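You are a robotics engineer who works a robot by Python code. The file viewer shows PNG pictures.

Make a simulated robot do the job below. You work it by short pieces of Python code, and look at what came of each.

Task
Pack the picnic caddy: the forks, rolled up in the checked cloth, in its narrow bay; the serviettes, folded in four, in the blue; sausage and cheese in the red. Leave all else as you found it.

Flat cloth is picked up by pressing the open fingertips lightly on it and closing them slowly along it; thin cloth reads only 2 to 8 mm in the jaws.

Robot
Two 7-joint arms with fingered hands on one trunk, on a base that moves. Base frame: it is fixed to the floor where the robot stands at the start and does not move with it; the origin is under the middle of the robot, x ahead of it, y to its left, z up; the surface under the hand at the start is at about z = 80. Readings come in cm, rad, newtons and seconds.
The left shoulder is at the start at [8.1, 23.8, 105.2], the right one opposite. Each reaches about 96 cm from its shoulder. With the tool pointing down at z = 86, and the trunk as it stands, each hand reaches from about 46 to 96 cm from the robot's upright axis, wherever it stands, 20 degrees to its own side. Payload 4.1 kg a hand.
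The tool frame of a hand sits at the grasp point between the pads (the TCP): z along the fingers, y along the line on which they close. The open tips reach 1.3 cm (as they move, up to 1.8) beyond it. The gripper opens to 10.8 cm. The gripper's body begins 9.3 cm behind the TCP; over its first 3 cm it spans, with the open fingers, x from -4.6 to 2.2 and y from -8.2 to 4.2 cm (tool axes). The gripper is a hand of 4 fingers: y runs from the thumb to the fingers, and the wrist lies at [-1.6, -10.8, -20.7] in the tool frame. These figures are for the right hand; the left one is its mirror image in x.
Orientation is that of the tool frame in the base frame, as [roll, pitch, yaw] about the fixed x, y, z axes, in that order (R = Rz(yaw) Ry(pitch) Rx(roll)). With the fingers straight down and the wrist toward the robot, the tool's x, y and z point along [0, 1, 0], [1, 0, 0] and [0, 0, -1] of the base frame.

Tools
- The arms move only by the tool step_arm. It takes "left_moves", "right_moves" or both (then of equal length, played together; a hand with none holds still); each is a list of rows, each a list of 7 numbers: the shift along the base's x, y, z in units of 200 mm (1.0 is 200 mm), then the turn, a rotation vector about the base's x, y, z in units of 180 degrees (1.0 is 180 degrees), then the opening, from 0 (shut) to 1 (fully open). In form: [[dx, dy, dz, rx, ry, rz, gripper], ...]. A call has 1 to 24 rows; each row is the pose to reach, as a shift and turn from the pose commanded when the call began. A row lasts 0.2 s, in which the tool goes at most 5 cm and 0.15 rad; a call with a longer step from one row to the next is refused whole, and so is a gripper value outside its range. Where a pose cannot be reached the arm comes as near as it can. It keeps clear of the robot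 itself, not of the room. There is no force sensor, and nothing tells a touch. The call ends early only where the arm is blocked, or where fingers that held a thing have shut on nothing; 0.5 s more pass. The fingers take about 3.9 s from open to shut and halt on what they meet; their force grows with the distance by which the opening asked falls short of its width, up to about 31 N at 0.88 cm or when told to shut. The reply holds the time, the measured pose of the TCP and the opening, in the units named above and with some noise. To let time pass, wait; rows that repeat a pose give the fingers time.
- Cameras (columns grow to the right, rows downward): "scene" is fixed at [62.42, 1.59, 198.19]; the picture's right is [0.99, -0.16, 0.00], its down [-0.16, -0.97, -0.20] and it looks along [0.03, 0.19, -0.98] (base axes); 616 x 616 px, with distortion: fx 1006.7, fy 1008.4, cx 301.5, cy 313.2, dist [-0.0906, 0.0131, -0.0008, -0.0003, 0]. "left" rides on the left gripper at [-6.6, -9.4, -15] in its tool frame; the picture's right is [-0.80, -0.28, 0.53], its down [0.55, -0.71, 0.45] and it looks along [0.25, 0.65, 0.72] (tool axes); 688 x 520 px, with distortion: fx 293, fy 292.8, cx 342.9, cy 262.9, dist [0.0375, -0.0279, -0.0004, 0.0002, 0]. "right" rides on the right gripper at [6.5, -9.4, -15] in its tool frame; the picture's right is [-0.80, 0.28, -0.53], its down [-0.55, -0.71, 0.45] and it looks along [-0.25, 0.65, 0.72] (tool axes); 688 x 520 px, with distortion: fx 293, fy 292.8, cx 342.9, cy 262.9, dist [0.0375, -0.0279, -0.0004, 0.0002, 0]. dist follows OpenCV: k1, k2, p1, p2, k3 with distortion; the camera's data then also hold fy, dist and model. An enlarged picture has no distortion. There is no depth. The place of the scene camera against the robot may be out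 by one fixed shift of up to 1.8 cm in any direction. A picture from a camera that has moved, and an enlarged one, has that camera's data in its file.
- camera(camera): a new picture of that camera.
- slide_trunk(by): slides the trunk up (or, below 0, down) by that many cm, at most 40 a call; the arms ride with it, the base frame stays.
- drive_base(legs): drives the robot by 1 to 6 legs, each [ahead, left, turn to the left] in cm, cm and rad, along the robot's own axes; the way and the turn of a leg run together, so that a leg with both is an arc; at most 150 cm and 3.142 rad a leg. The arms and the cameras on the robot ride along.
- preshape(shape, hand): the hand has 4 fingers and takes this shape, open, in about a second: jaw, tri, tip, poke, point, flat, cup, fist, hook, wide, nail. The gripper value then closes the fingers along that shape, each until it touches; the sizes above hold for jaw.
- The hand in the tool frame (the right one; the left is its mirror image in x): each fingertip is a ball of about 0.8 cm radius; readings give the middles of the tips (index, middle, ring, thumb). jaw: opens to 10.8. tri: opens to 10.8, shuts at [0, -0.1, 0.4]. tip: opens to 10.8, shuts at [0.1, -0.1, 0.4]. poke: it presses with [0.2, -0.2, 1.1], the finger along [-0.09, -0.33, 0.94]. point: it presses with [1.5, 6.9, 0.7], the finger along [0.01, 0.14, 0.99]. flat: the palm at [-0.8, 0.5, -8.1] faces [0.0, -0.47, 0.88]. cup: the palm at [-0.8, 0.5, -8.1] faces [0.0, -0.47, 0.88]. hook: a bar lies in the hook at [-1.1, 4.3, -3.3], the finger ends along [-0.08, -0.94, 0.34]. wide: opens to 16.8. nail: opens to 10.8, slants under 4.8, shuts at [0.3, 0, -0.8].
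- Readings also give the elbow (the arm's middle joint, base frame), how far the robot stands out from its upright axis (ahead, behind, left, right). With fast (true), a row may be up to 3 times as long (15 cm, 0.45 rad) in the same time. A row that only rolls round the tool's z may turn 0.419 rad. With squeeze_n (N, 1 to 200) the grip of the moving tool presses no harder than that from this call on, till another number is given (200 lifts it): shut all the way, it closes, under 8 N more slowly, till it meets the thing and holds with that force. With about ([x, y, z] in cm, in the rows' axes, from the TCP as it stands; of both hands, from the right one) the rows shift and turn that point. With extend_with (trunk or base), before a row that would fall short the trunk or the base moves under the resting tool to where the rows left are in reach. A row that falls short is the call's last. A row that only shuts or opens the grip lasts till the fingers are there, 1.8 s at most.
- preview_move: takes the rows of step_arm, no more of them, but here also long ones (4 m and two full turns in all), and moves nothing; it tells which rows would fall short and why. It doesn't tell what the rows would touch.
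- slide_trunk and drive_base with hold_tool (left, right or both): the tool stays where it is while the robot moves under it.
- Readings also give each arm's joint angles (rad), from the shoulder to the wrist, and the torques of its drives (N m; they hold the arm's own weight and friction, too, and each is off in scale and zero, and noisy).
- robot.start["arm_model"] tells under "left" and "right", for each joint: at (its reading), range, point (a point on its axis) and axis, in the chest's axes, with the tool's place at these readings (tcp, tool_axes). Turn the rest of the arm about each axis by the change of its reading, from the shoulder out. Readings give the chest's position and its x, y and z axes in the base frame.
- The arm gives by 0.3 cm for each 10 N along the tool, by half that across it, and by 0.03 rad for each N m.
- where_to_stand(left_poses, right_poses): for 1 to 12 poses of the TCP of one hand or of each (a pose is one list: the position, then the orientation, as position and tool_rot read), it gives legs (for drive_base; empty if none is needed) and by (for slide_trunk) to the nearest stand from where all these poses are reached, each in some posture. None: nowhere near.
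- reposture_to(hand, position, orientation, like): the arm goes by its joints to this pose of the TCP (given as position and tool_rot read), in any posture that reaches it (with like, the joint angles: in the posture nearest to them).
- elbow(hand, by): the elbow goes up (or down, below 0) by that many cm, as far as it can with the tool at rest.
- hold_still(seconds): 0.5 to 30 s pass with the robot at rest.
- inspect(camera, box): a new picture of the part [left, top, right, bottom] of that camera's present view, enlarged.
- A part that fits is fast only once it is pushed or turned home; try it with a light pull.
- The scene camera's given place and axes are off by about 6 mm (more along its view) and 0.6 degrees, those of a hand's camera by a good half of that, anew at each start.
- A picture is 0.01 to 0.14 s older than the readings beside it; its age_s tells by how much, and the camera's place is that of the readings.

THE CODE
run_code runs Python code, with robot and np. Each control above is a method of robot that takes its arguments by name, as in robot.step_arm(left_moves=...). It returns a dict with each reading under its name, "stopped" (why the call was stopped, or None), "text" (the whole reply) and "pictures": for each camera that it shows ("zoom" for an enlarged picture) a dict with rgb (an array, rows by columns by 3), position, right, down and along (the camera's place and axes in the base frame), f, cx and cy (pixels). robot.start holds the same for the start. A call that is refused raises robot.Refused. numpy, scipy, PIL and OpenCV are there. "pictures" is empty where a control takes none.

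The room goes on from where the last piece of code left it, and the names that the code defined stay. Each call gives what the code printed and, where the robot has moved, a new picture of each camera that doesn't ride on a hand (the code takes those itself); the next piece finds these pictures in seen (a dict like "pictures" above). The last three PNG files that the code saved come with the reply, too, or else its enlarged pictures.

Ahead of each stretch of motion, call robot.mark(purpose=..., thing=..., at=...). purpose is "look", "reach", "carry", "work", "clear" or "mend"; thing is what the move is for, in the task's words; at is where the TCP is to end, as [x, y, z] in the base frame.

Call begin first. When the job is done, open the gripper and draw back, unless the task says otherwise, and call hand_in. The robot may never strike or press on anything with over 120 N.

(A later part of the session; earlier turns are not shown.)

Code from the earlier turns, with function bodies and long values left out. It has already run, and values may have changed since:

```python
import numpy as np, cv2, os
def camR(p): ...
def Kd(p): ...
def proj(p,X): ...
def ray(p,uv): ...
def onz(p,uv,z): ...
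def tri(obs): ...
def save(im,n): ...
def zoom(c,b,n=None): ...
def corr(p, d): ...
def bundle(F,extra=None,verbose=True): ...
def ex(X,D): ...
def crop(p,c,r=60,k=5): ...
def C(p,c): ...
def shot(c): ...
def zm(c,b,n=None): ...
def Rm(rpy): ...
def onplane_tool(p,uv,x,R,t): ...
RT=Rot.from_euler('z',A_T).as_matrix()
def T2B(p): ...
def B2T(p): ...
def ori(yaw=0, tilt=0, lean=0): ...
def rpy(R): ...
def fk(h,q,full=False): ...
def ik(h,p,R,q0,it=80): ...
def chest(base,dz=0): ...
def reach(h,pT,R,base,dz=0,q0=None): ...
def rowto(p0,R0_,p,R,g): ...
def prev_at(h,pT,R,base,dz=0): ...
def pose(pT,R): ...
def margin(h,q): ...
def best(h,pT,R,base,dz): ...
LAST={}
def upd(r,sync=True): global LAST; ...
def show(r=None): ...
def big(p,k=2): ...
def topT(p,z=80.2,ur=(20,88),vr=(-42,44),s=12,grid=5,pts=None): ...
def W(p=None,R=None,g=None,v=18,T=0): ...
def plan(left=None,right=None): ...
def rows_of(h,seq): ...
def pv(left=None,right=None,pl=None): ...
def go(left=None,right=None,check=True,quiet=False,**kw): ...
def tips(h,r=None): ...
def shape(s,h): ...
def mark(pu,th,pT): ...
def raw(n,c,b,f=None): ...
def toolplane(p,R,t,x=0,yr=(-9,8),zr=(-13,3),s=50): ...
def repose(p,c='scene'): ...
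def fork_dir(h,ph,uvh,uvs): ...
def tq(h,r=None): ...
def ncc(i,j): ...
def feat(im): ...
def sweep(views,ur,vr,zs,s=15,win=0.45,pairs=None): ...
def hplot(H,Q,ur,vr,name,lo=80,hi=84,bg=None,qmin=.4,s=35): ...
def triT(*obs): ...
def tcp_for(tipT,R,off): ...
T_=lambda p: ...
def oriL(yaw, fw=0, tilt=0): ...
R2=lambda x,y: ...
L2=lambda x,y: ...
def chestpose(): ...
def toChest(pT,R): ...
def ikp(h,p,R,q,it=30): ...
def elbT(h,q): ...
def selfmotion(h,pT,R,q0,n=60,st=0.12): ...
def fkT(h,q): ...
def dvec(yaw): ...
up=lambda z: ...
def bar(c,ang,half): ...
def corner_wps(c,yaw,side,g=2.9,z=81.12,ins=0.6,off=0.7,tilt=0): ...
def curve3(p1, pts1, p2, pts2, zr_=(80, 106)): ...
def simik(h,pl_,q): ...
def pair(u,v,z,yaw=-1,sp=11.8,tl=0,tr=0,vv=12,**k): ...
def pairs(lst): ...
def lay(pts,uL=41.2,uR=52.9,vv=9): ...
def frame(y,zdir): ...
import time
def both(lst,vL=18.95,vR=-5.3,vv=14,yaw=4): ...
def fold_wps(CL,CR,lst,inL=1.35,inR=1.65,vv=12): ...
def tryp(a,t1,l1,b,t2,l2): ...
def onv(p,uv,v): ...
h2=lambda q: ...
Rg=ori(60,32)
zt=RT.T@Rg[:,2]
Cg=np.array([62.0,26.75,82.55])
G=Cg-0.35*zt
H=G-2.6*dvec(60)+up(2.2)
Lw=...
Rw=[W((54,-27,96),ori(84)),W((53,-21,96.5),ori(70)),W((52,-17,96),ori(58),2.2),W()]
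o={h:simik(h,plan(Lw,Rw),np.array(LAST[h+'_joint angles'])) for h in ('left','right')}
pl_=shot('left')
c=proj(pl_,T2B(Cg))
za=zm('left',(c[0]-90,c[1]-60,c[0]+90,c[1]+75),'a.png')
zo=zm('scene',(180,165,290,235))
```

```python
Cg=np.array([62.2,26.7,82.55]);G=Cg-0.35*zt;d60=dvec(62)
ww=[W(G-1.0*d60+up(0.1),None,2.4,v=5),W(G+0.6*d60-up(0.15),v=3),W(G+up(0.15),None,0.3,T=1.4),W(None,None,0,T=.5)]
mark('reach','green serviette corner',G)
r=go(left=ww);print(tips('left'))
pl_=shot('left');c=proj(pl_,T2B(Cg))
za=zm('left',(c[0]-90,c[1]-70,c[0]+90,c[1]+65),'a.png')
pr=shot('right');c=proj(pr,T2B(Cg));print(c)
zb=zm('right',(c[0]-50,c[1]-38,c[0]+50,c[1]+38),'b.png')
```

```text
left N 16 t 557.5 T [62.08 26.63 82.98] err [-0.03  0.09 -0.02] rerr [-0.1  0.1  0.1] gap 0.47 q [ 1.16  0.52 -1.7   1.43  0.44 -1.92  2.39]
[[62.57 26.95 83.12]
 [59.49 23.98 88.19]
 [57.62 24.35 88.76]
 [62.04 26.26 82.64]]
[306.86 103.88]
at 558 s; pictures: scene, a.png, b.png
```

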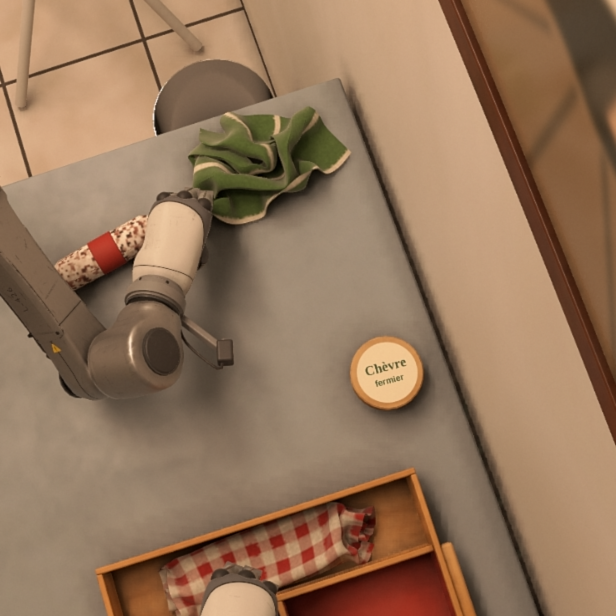

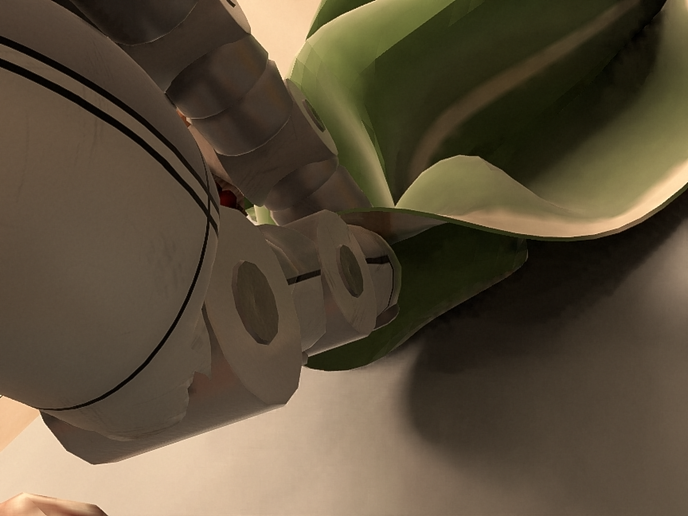

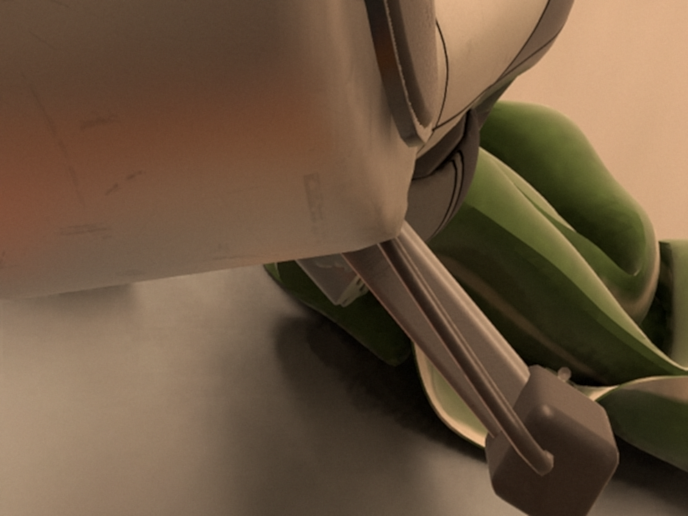

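```python
Lw=[W((63,26,88),ori(48,22),v=9),W((64,22,99),ori(22,6),v=15),W((61.5,15,108),ori(0,0,5),v=15),W((51.5,12,112),ori(-12,0,8),v=14)]
Rw=[W(),W((52,-15,96),ori(52)),W((51,-11,96),ori(42,0,-12)),W((49.5,-7.5,96),ori(30,0,-24))]
print(pv(Lw,Rw)[2][:60])
o={h:simik(h,plan(Lw,Rw),np.array(LAST[h+'_joint angles'])) for h in ('left','right')};print([(o[h][-1],o[h][:,5].max(),o[h][:,5].min()) for h in o])
assert max(o[h][:,5].max() for h in o)<-0.4
mark('carry','green serviette',(51.5,12,112))
r=go(Lw,Rw)
pl_=shot('left');pr=shot('right');save(big(pl_),'a.png');save(big(pr),'b.png')
z5=zm('scene',(40,190,310,460),'c.png')
```

```text
every row is in reach
left fingertips at the last pose, as n
[(array([ 1.54,  1.09, -1.29,  2.19,  1.16, -1.18,  1.39]), np.float64(-1.1832364254384176), np.float64(-1.875651518891661)), (array([ 1.02,  1.1 , -1.13,  2.12,  1.17, -0.77,  0.92]), np.float64(-0.7702379031671431), np.float64(-0.8237763939645915))]
left N 17 t 562.2 T [ 51.5   12.05 111.9 ] err [-0.    0.05 -0.1 ] rerr [0.1 0.2 0.1] gap 0.46 q [ 1.56  1.09 -1.3   2.2   1.16 -1.19  1.4 ]
right N 17 t 562.2 T [49.52 -7.46 96.06] err [0.02 0.04 0.06] rerr [-0.1 -0.1  0. ] gap 2.07 q [ 1.03  1.11 -1.14  2.13  1.17 -0.76  0.93]
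at 564 s; pictures: scene, a.png, b.png, c.png
```

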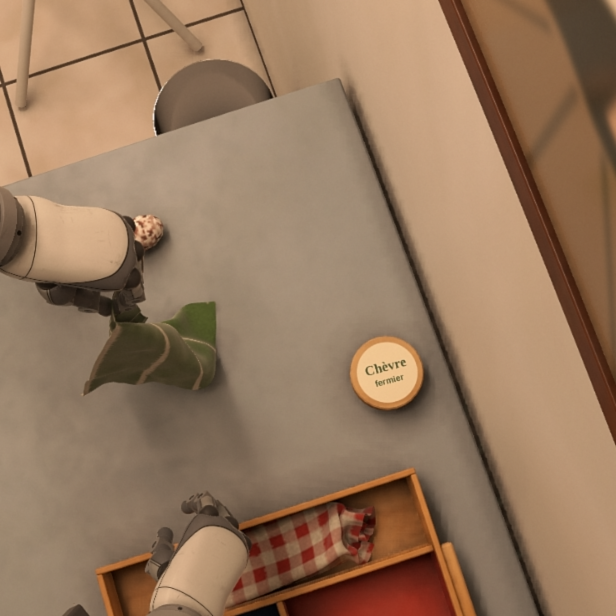

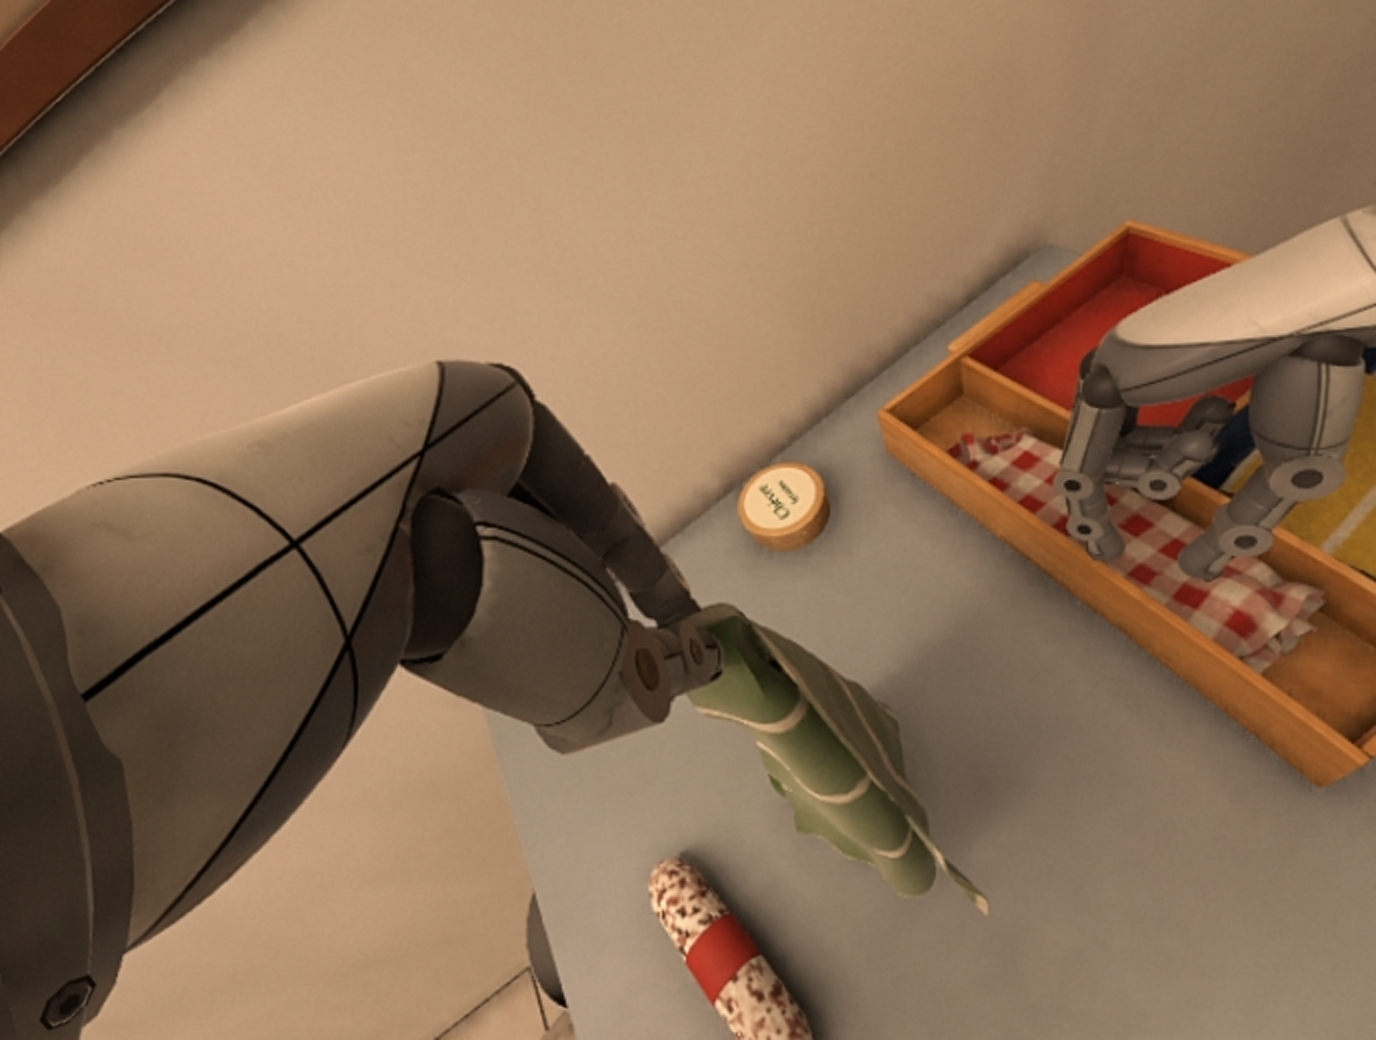

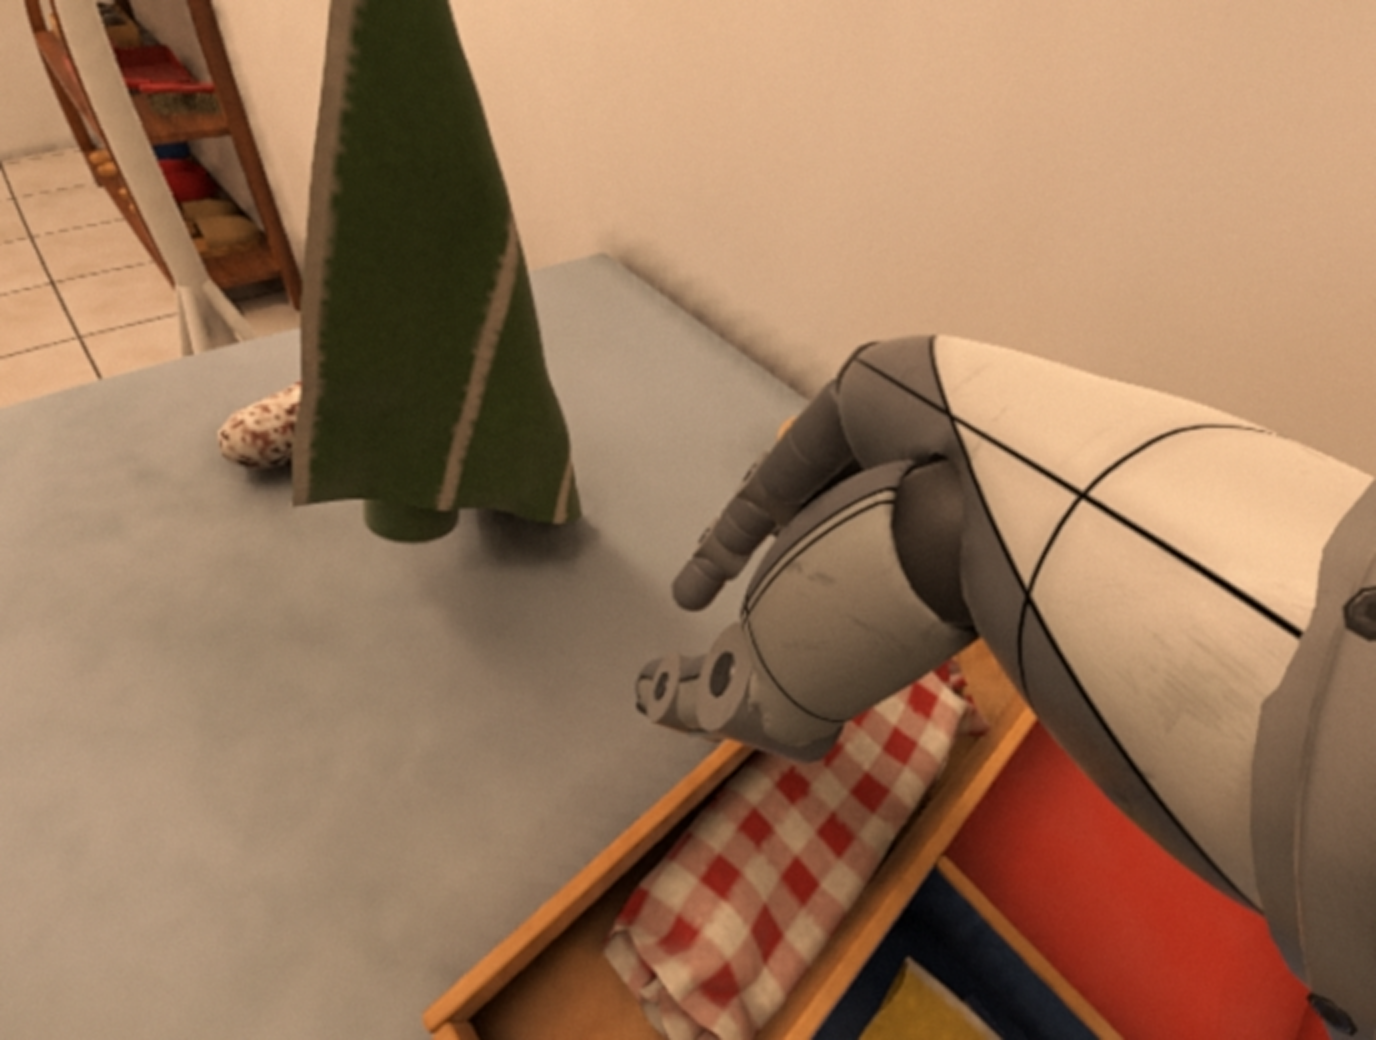

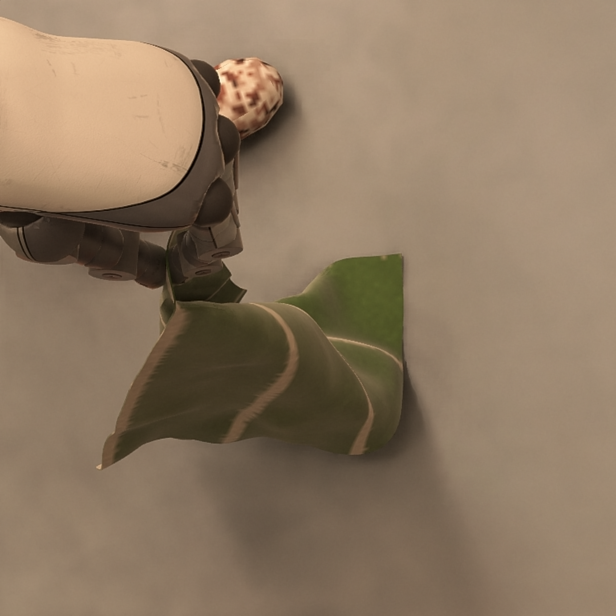

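```python
za=zm('left',(400,370,540,475),'a.png')
zb=zm('right',(120,170,260,275),'b.png')
zc=zm('scene',(70,320,170,420),'c.png')
F,e=triT((z5,(97,467)),(pl_,h2((987,913))),(pr,h2((294,503))));print(F,e)
print('stripe1 end',triT((z5,(230,442)),(pr,h2((443,510)))))
for yw in (-85,-65,-45):
    Rg=ori(yw,0,-58);ap=dvec(yw-90)
    ww=[W((44,-4,94),ori(-20,0,-45)),W(F+5*ap+up(3),Rg),W(F+up(1.2)-1*ap,v=6)]
    o=simik('right',plan(None,ww),np.array(LAST['right_joint angles']))
    print(yw,pv(right=ww)[2][:200].replace('\n',' '),o[-1],o[:,5].max())
```

```text
[43.14  9.52 90.58] [0.61, 0.5, 0.18]
stripe1 end (array([49.11,  8.65, 87.25]), [0.16, 0.16])
-85 right hand would fall short: row 17, 18, 19, 20, 21, 22, 23, 24 (row 17: the arm would meet the robot's body; short by 1.3 cm and 0.087 rad; the last pose is in reach with the trunk moved by -15.0 cm; [ 0.51 -0.16 -1.11  1.57 -0.84 -2.09  2.67] -0.7562691776049948
-65 every row is in reach right fingertips at the last pose, as now bent (base frame): [[43.1, 16.0, 91.7], [37.6, 14.9, 93.7], [36.0, 14.1, 92.7], [40.8, 18.9, 91.6]] [ 0.47  0.01 -1.17  1.82 -0.75 -1.87  2.52] -0.7568580512906576
-45 every row is in reach right fingertips at the last pose, as now bent (base frame): [[43.2, 16.8, 91.7], [38.4, 13.9, 93.7], [37.1, 12.6, 92.7], [40.1, 18.7, 91.6]] [ 0.44  0.19 -1.16  2.01 -0.6  -1.58  2.38] -0.7579001562286279
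at 564 s; pictures: scene, a.png, b.png, c.png
```

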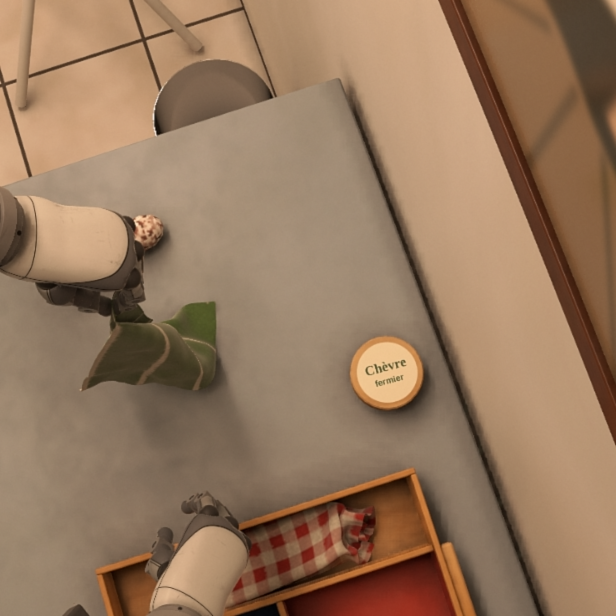

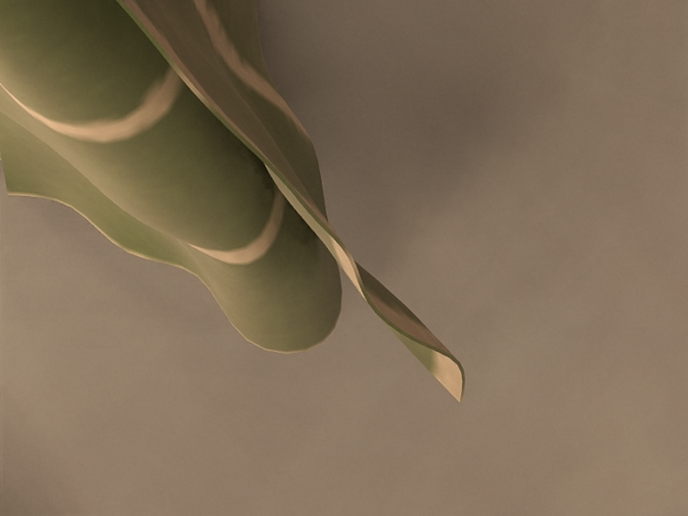

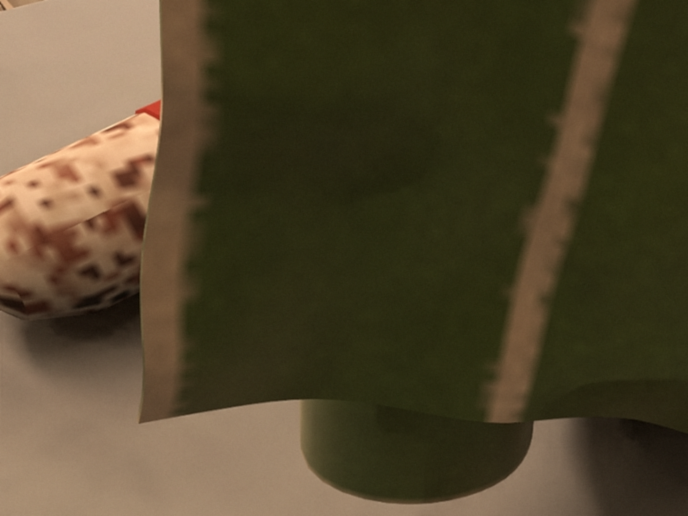

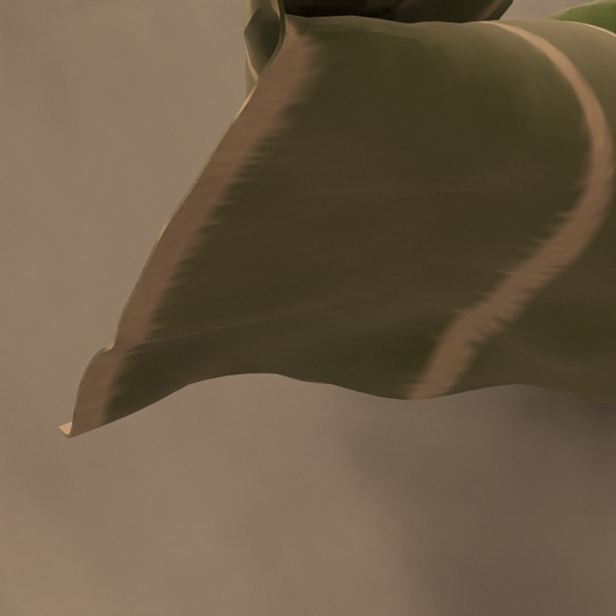

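```python
Lw=[W((54,14,114),ori(43,0,10),T=2.2)]
Rw=[W((46.5,-2.5,94.5),ori(-32,0,-56),T=2.2)]
print(pv(Lw,Rw)[2][:60])
o={h:simik(h,plan(Lw,Rw),np.array(LAST[h+'_joint angles'])) for h in ('left','right')};print([(o[h][-1],o[h][:,5].max(),o[h][:,5].min()) for h in o])
assert max(o[h][:,5].max() for h in o)<-0.4 and min(o[h][:,5].min() for h in o)>-1.98
mark('reach','green serviette corner',(51,5.7,93))
r=go(Lw,Rw)
pl_=shot('left');pr=shot('right');save(big(pl_),'a.png');save(big(pr),'b.png')
z5=zm('scene',(40,220,310,490),'c.png')
```

```text
every row is in reach
left fingertips at the last pose, as n
[(array([ 1.69,  0.9 , -1.36,  2.08,  1.21, -1.76,  2.29]), np.float64(-1.2058765543933672), np.float64(-1.761518067477097)), (array([ 0.35,  0.56, -0.88,  2.28, -0.22, -1.27,  2.13]), np.float64(-0.7497561397324787), np.float64(-1.274735606963795))]
left N 12 t 567.7 T [ 54.    14.07 113.95] err [ 0.    0.07 -0.05] rerr [ 0.   0.1 -0.1] gap 0.44 q [ 1.69  0.9  -1.35  2.09  1.22 -1.77  2.29]
right N 12 t 567.7 T [46.47 -2.41 94.52] err [-0.03  0.09  0.02] rerr [ 0.2 -0.1  0.1] gap 2.09 q [ 0.34  0.56 -0.87  2.29 -0.23 -1.27  2.12]
at 569 s; pictures: scene, a.png, b.png, c.png
```

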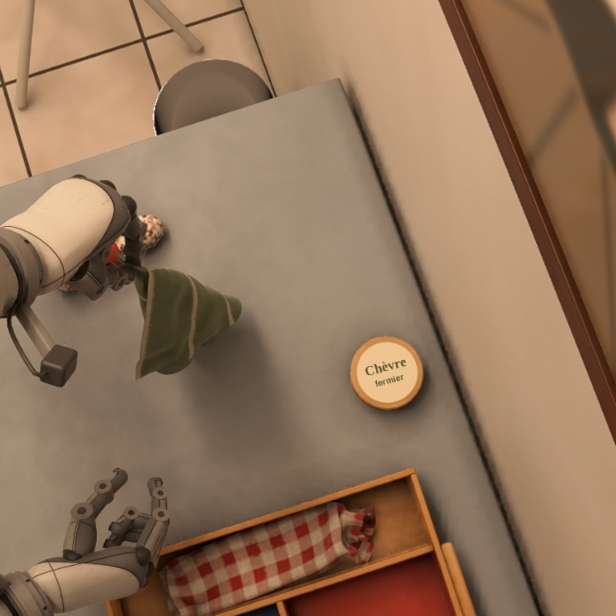

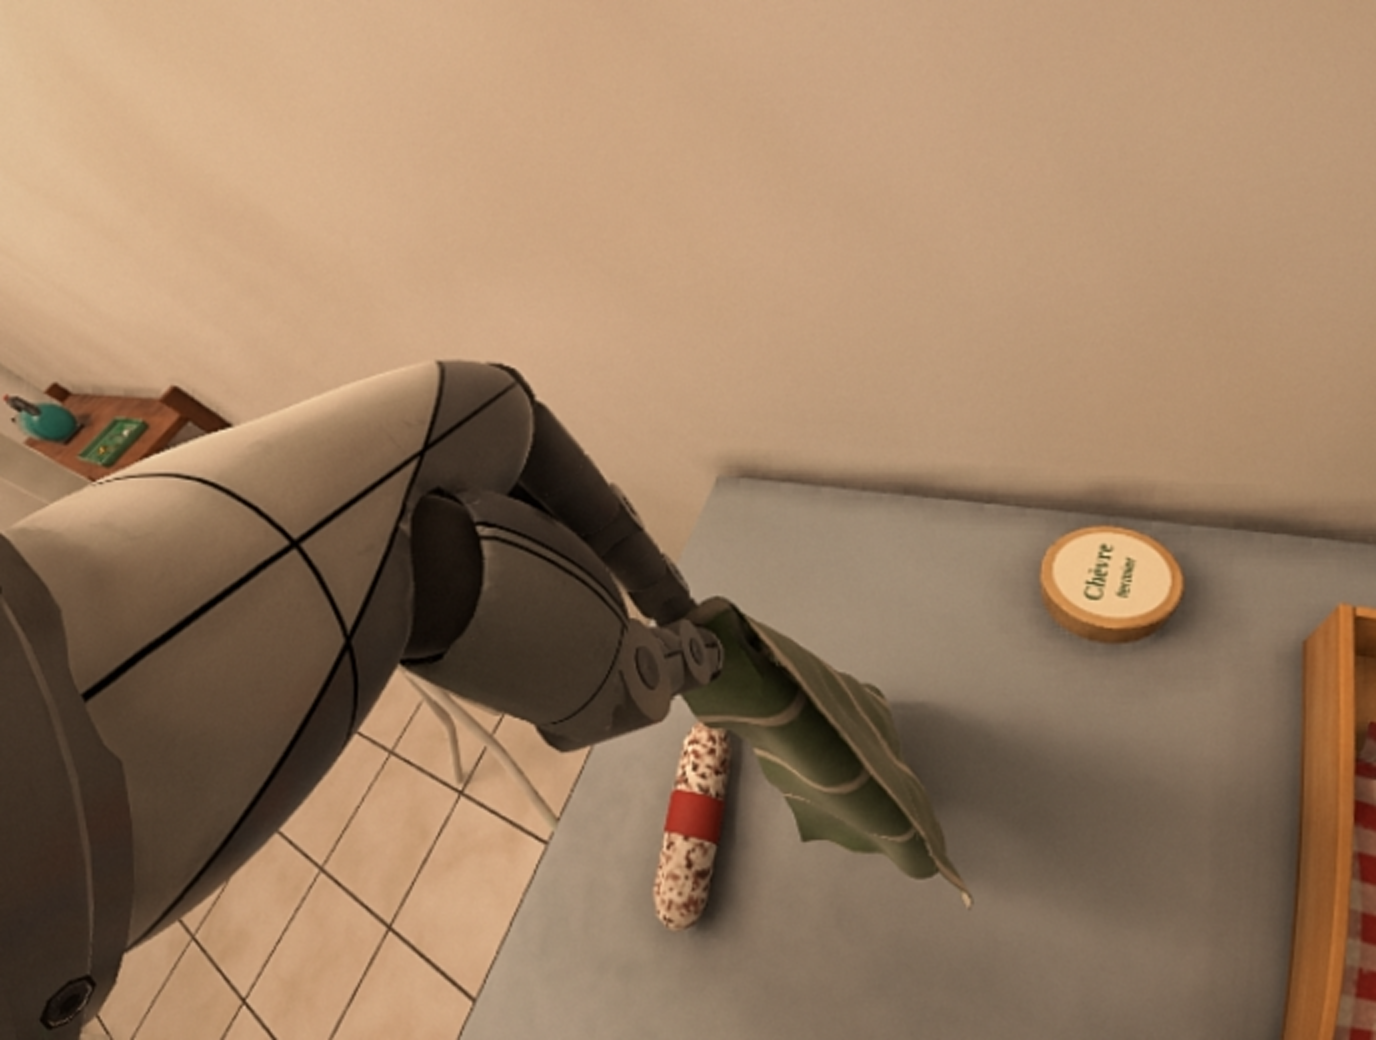

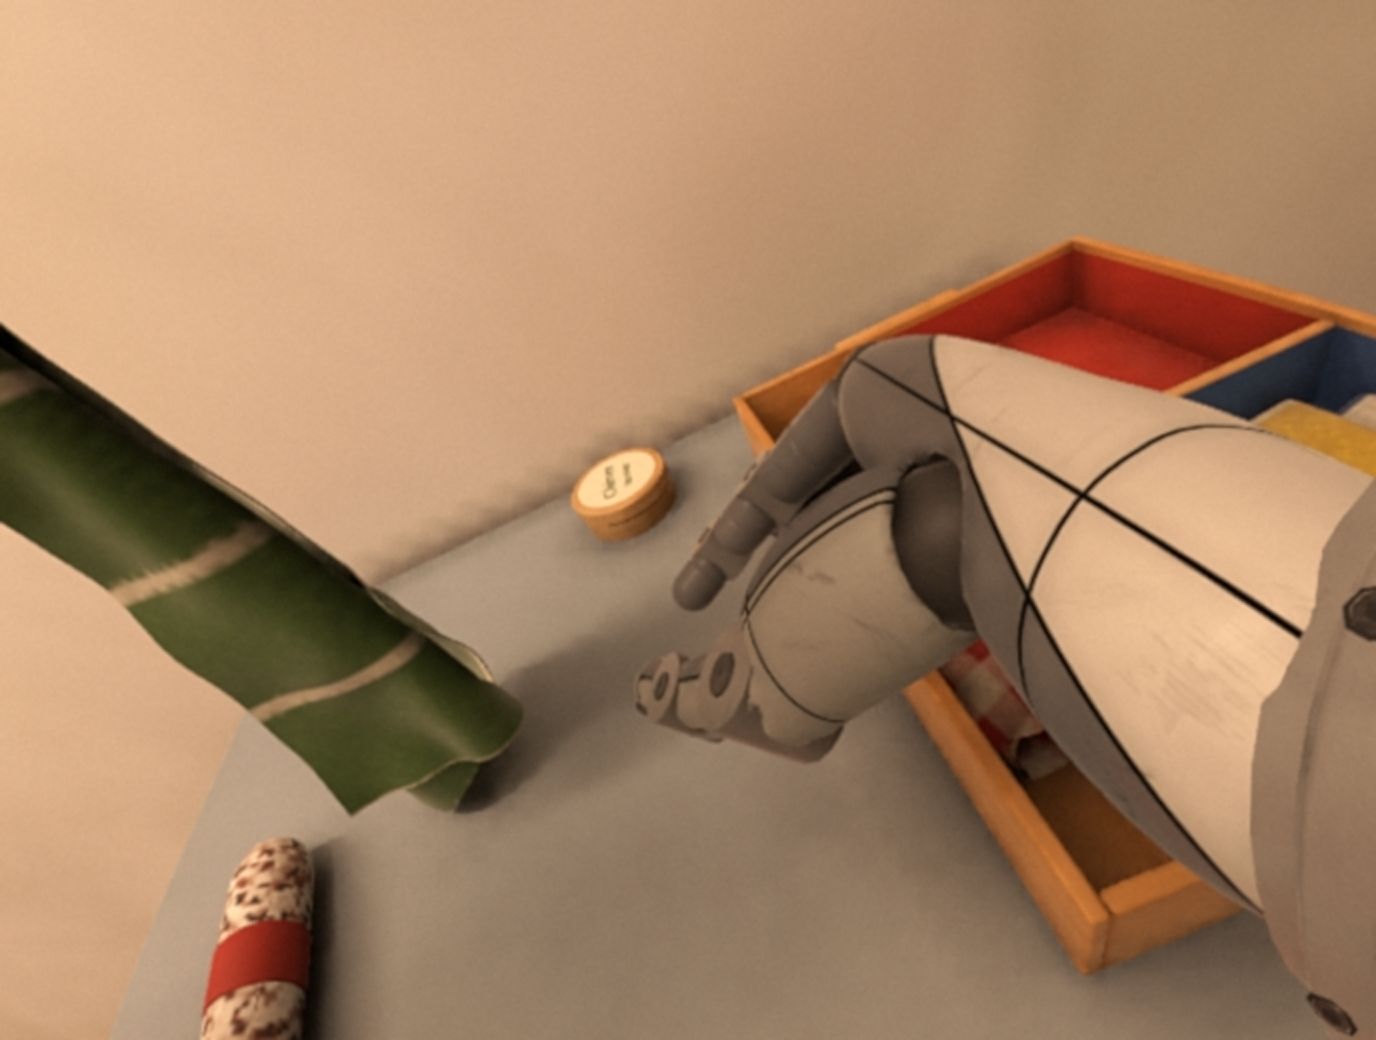

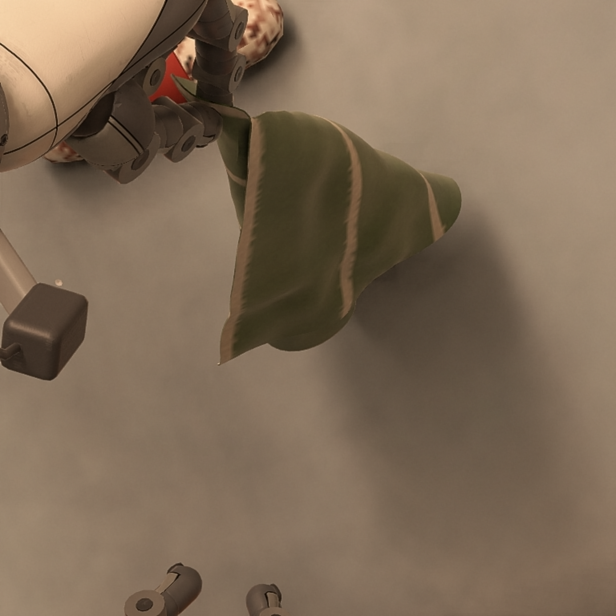

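```python
za=zm('left',(400,370,540,475),'a.png')
zb=zm('right',(150,270,290,375),'b.png')
zc=zm('scene',(110,310,210,410),'c.png')
print(B2T(np.array(zb['position'])))
```

```text
[ 33.84  -4.97 108.26]
at 569 s; pictures: a.png, b.png, c.png
```

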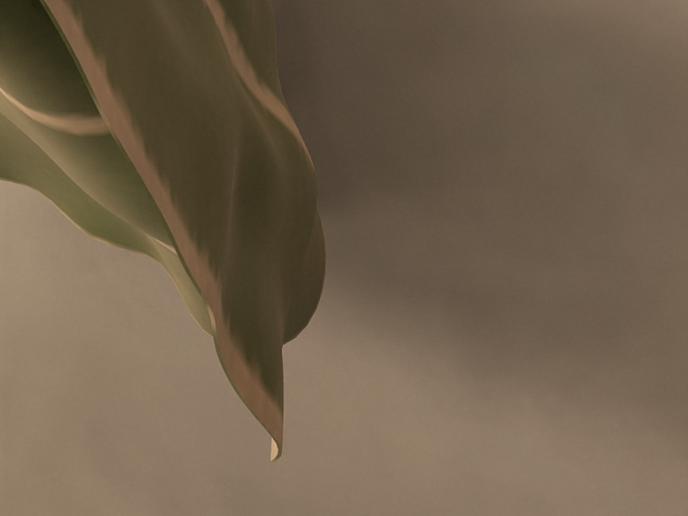

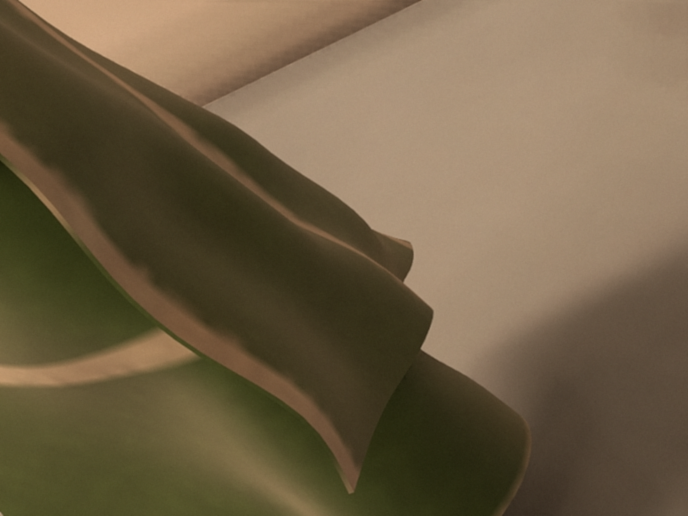

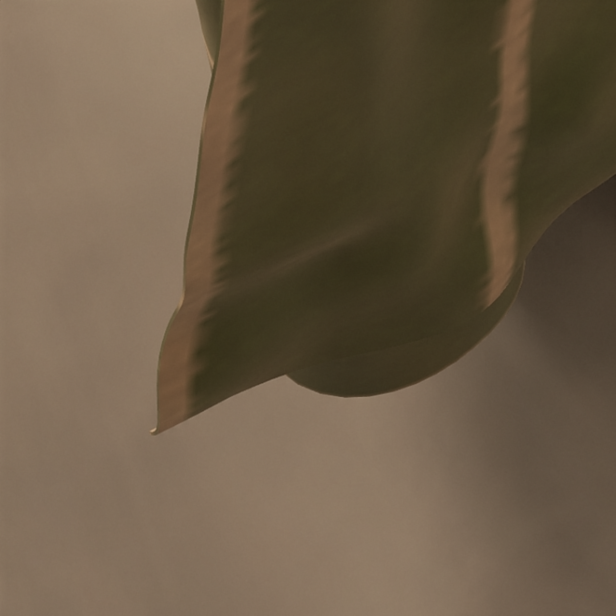

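```python
F,e=triT((za,(272,461)),(zb,(352,493)),(zc,(150,433)));print(F,e)
print('top edge',curve3(zc,[(157,410),(158,370),(168,325),(183,290),(188,230),(200,150),(212,70)],zb,[(352,493),(335,460),(312,425),(270,395),(210,360),(160,325),(100,268),(50,205),(0,160),(-60,110)],(84,112)))
print('side edge',curve3(zc,[(175,425),(215,405),(260,385),(300,371),(400,352),(470,320),(495,300)],zb,[(352,493),(362,460),(375,425),(395,385),(420,350),(432,315)],(84,100)))
time.sleep(0.4)
zb2=zm('right',(150,270,290,375),'b.png')
```

```text
[49.36  8.35 92.  ] [0.14, 0.18, 0.06]
top edge [[ 49.86   8.21  94.92   0.08]
 [ 50.22   8.63  96.21   0.47]
 [ 50.89   8.78  99.03   0.37]
 [ 51.35   9.14  99.6    0.28]
 [ 51.73  10.02  99.75  37.74]
 [ 52.27  11.31  99.33  89.76]
 [ 52.81  12.62  98.88 138.83]]
side edge [[49.72  8.41 91.71  0.13]
 [50.46  8.58 91.41  0.43]
 [51.28  8.71 91.08  0.56]
 [51.99  8.77 90.81  0.41]
 [53.71  8.64 90.15  0.17]
 [55.02  8.89 89.49  0.38]
 [55.53  9.16 89.1   0.42]]
at 569 s; pictures: b.png
```

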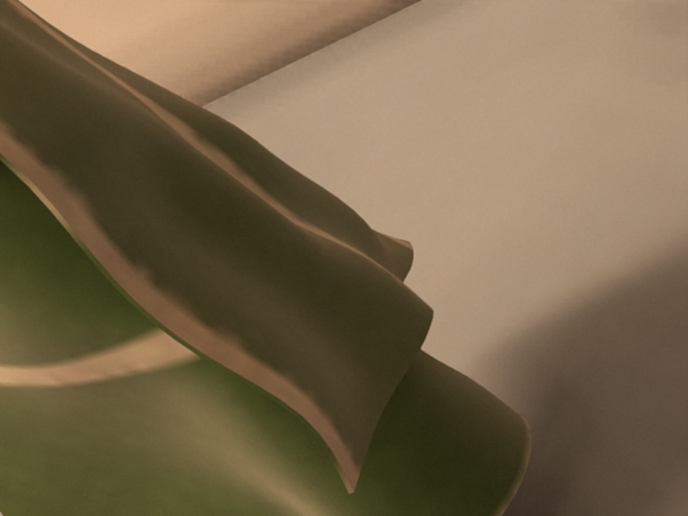

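```python
Rg=ori(-52,0,-58)
Lw=[W(None,ori(52,0,10),T=1.8)]
Rw=[W((45.6,3.5,94.3),ori(-46,0,-57),2.8,T=1.0),W((46.6,6.3,94.0),Rg,2.8,T=1.0)]
print(pv(Lw,Rw)[2][:60])
o={h:simik(h,plan(Lw,Rw),np.array(LAST[h+'_joint angles'])) for h in ('left','right')};print([(o[h][-1],o[h][:,5].max(),o[h][:,5].min()) for h in o])
assert min(o[h][:,5].min() for h in o)>-1.98
r=go(Lw,Rw);print(tips('right'))
zc0=zm('scene',(100,320,200,420))
time.sleep(1.0)
za=zm('left',(400,370,560,490),'a.png')
pr=shot('right');c=proj(pr,T2B(F));zb=zm('right',(c[0]-90,c[1]-70,c[0]+90,c[1]+65),'b.png')
zc=zm('scene',(100,320,200,420));save(np.hstack([zc0['rgb'],zc['rgb']]),'c.png')
```

```text
every row is in reach
left fingertips at the last pose, as n
[(array([ 1.7 ,  0.85, -1.36,  2.04,  1.27, -1.85,  2.43]), np.float64(-1.7726320610672173), np.float64(-1.8545898127981608)), (array([ 0.4 ,  0.14, -1.02,  2.01, -0.64, -1.61,  2.29]), np.float64(-1.295671950895906), np.float64(-1.6129434840998116))]
left N 15 t 572.8 T [ 53.99  14.07 113.92] err [-0.01  0.07 -0.08] rerr [ 0.3  0.2 -0.3] gap 0.36 q [ 1.79  0.87 -1.46  2.05  1.31 -1.78  2.45]
right N 15 t 572.8 T [46.54  6.33 94.06] err [-0.06  0.03  0.06] rerr [-0.  0.  0.] gap 2.72 q [ 0.4   0.15 -1.02  2.03 -0.64 -1.62  2.28]
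[[48.13  4.87 93.84]
 [42.61  3.72 95.94]
 [40.99  2.82 94.95]
 [45.32  8.18 93.82]]
at 573 s; pictures: scene, a.png, b.png, c.png
```

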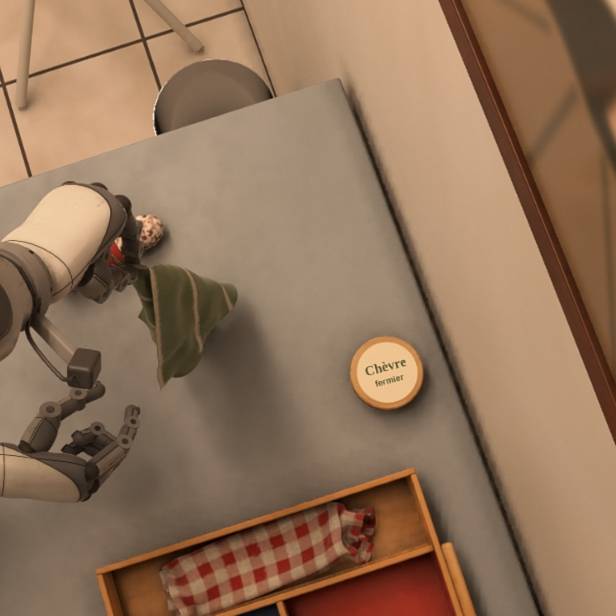

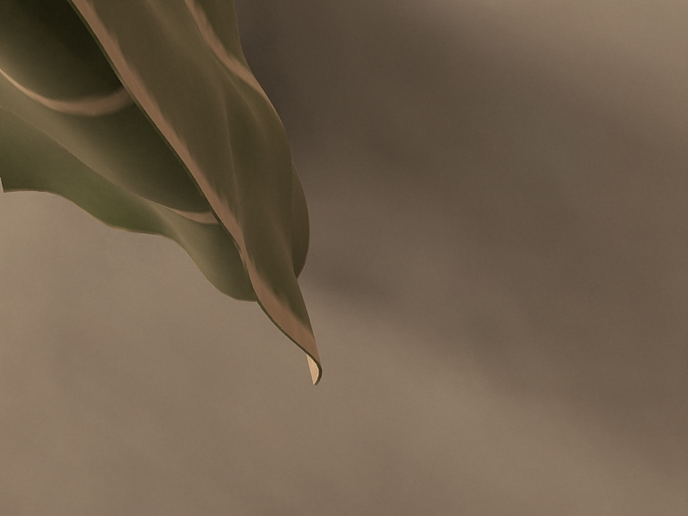

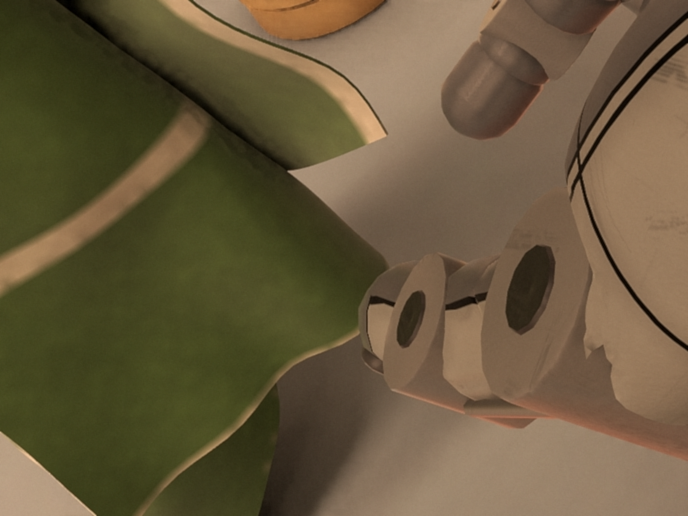

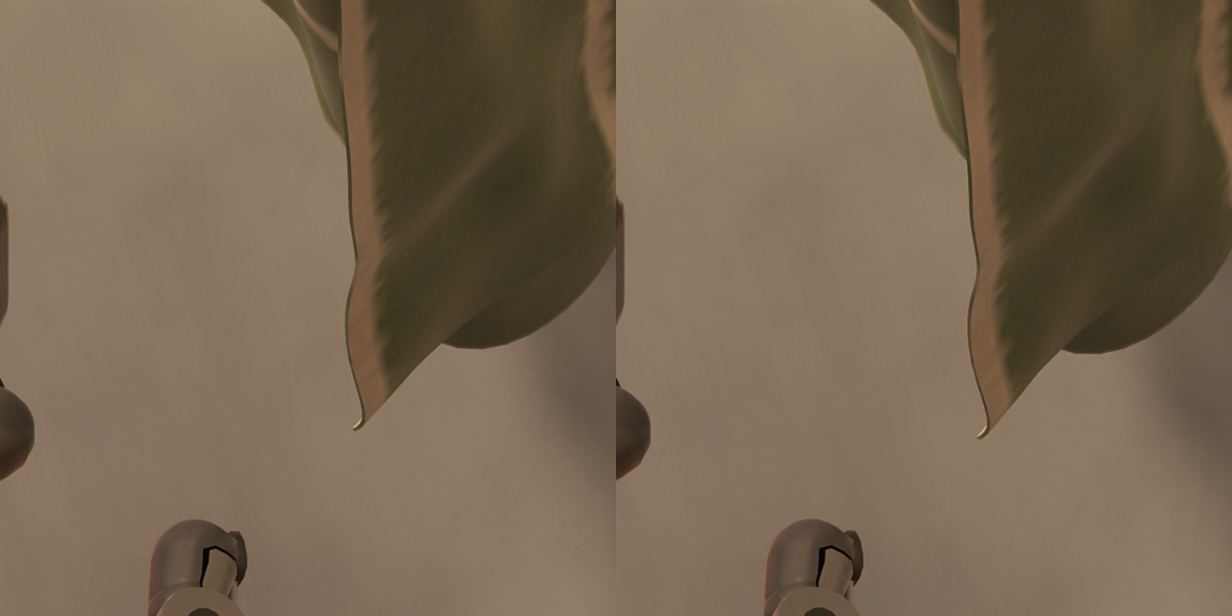

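```python
zc=zm('scene',(100,320,200,420),'c.png')
F,e=triT((za,(315,385)),(zb,(388,135)),(zc,(363,438)));print(F,e)
print('top edge',curve3(zb,[(372,110),(345,75),(300,55),(250,35),(195,3)],zc,[(363,438),(372,425),(366,390),(355,350),(353,310),(361,275),(354,210),(352,150)],(84,112)))
print('side edge',curve3(zb,[(360,146),(330,160),(295,169)],zc,[(363,438),(400,395),(445,350),(500,305),(560,255)],(84,100)))
```

```text
[51.42  6.29 92.26] [0.21, 0.3, 0.1]
top edge [[51.48  5.96 92.94 18.04]
 [51.59  6.   93.99  7.03]
 [51.94  6.47 94.8   0.96]
 [52.07  7.01 95.79  1.51]
 [52.32  7.46 96.93  1.07]]
side edge [[51.76  6.56 92.16  0.46]
 [52.67  7.19 91.62  0.56]
 [53.97  7.89 90.99  0.58]]
at 573 s; pictures: c.png
```

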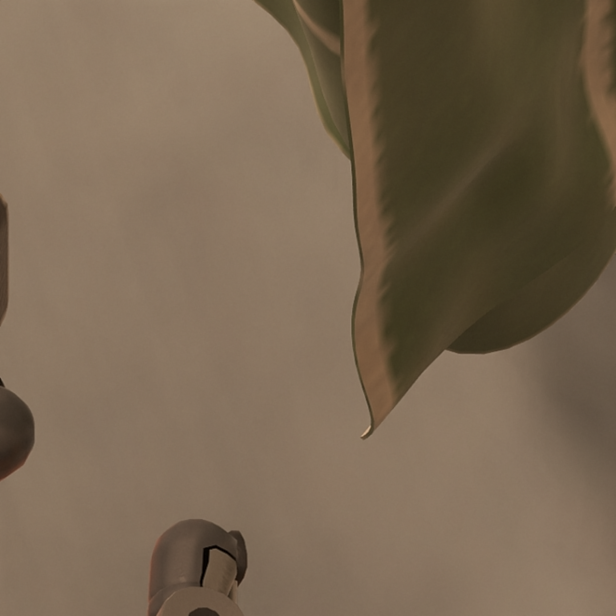

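```python
Rg=ori(-54,0,-60);zt=RT.T@Rg[:,2];Cp=np.array([52.55,6.85,93.0]);G=Cp-0.35*zt
mark('reach','green serviette corner',G)
r=go(right=[W(G-3.0*dvec(34)+up(.6),Rg,2.6,v=7),W(G,v=5),W(None,None,0.3,T=1.2),W(None,None,0,T=.5)]);print(tips('right'))
pr=shot('right');c=proj(pr,T2B(Cp));zb=zm('right',(c[0]-90,c[1]-70,c[0]+90,c[1]+65),'b.png')
zc=zm('scene',(100,320,200,420),'c.png')
za=zm('left',(400,370,560,490),'a.png')
```

```text
right N 16 t 578.1 T [52.25  6.72 93.19] err [-0.05  0.05  0.02] rerr [-0.   0.2  0.2] gap 0.25 q [ 0.46  0.13 -0.95  1.86 -0.61 -1.51  2.35]
[[52.9   6.5  93.33]
 [47.29  3.4  95.56]
 [45.94  2.57 94.38]
 [52.11  7.25 93.24]]
at 579 s; pictures: scene, b.png, c.png, a.png
```

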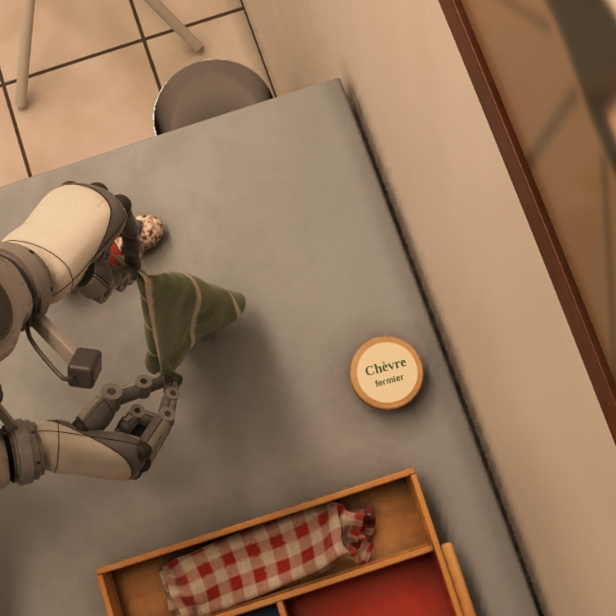

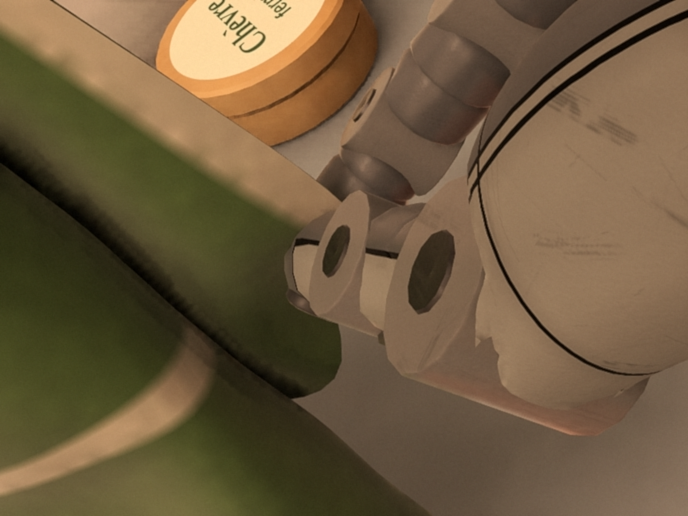

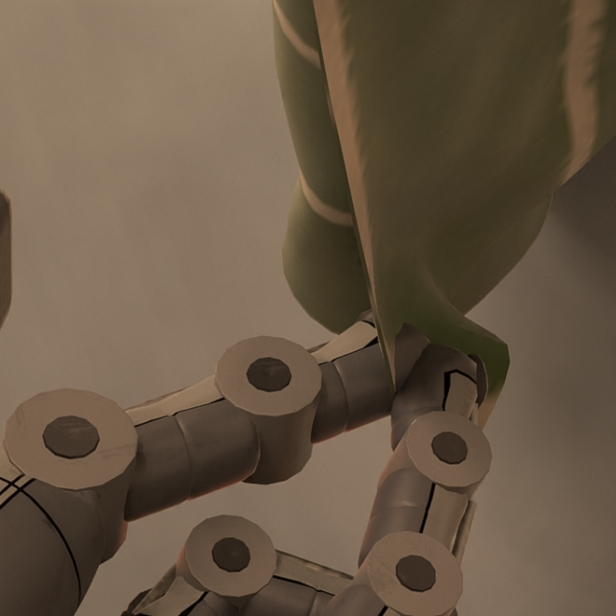

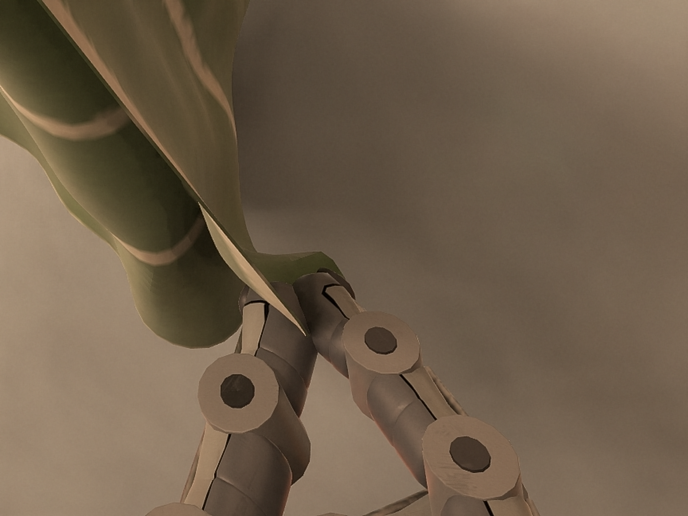

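```python
zc=zm('scene',(145,355,205,415),'c.png')
za=zm('left',(440,400,510,452),'a.png')
zb=zm('right',(c[0]-45,c[1]-35,c[0]+45,c[1]+45),'b.png')
T_=tips('right')
for z_ in (za,zb,zc): print([proj(z_,T2B(T_[i])).round() for i in (0,3)])
```

```text
[array([371., 451.]), array([264., 483.])]
[array([338., 173.]), array([327., 269.])]
[array([258., 305.]), array([165., 262.])]
at 579 s; pictures: c.png, a.png, b.png
```

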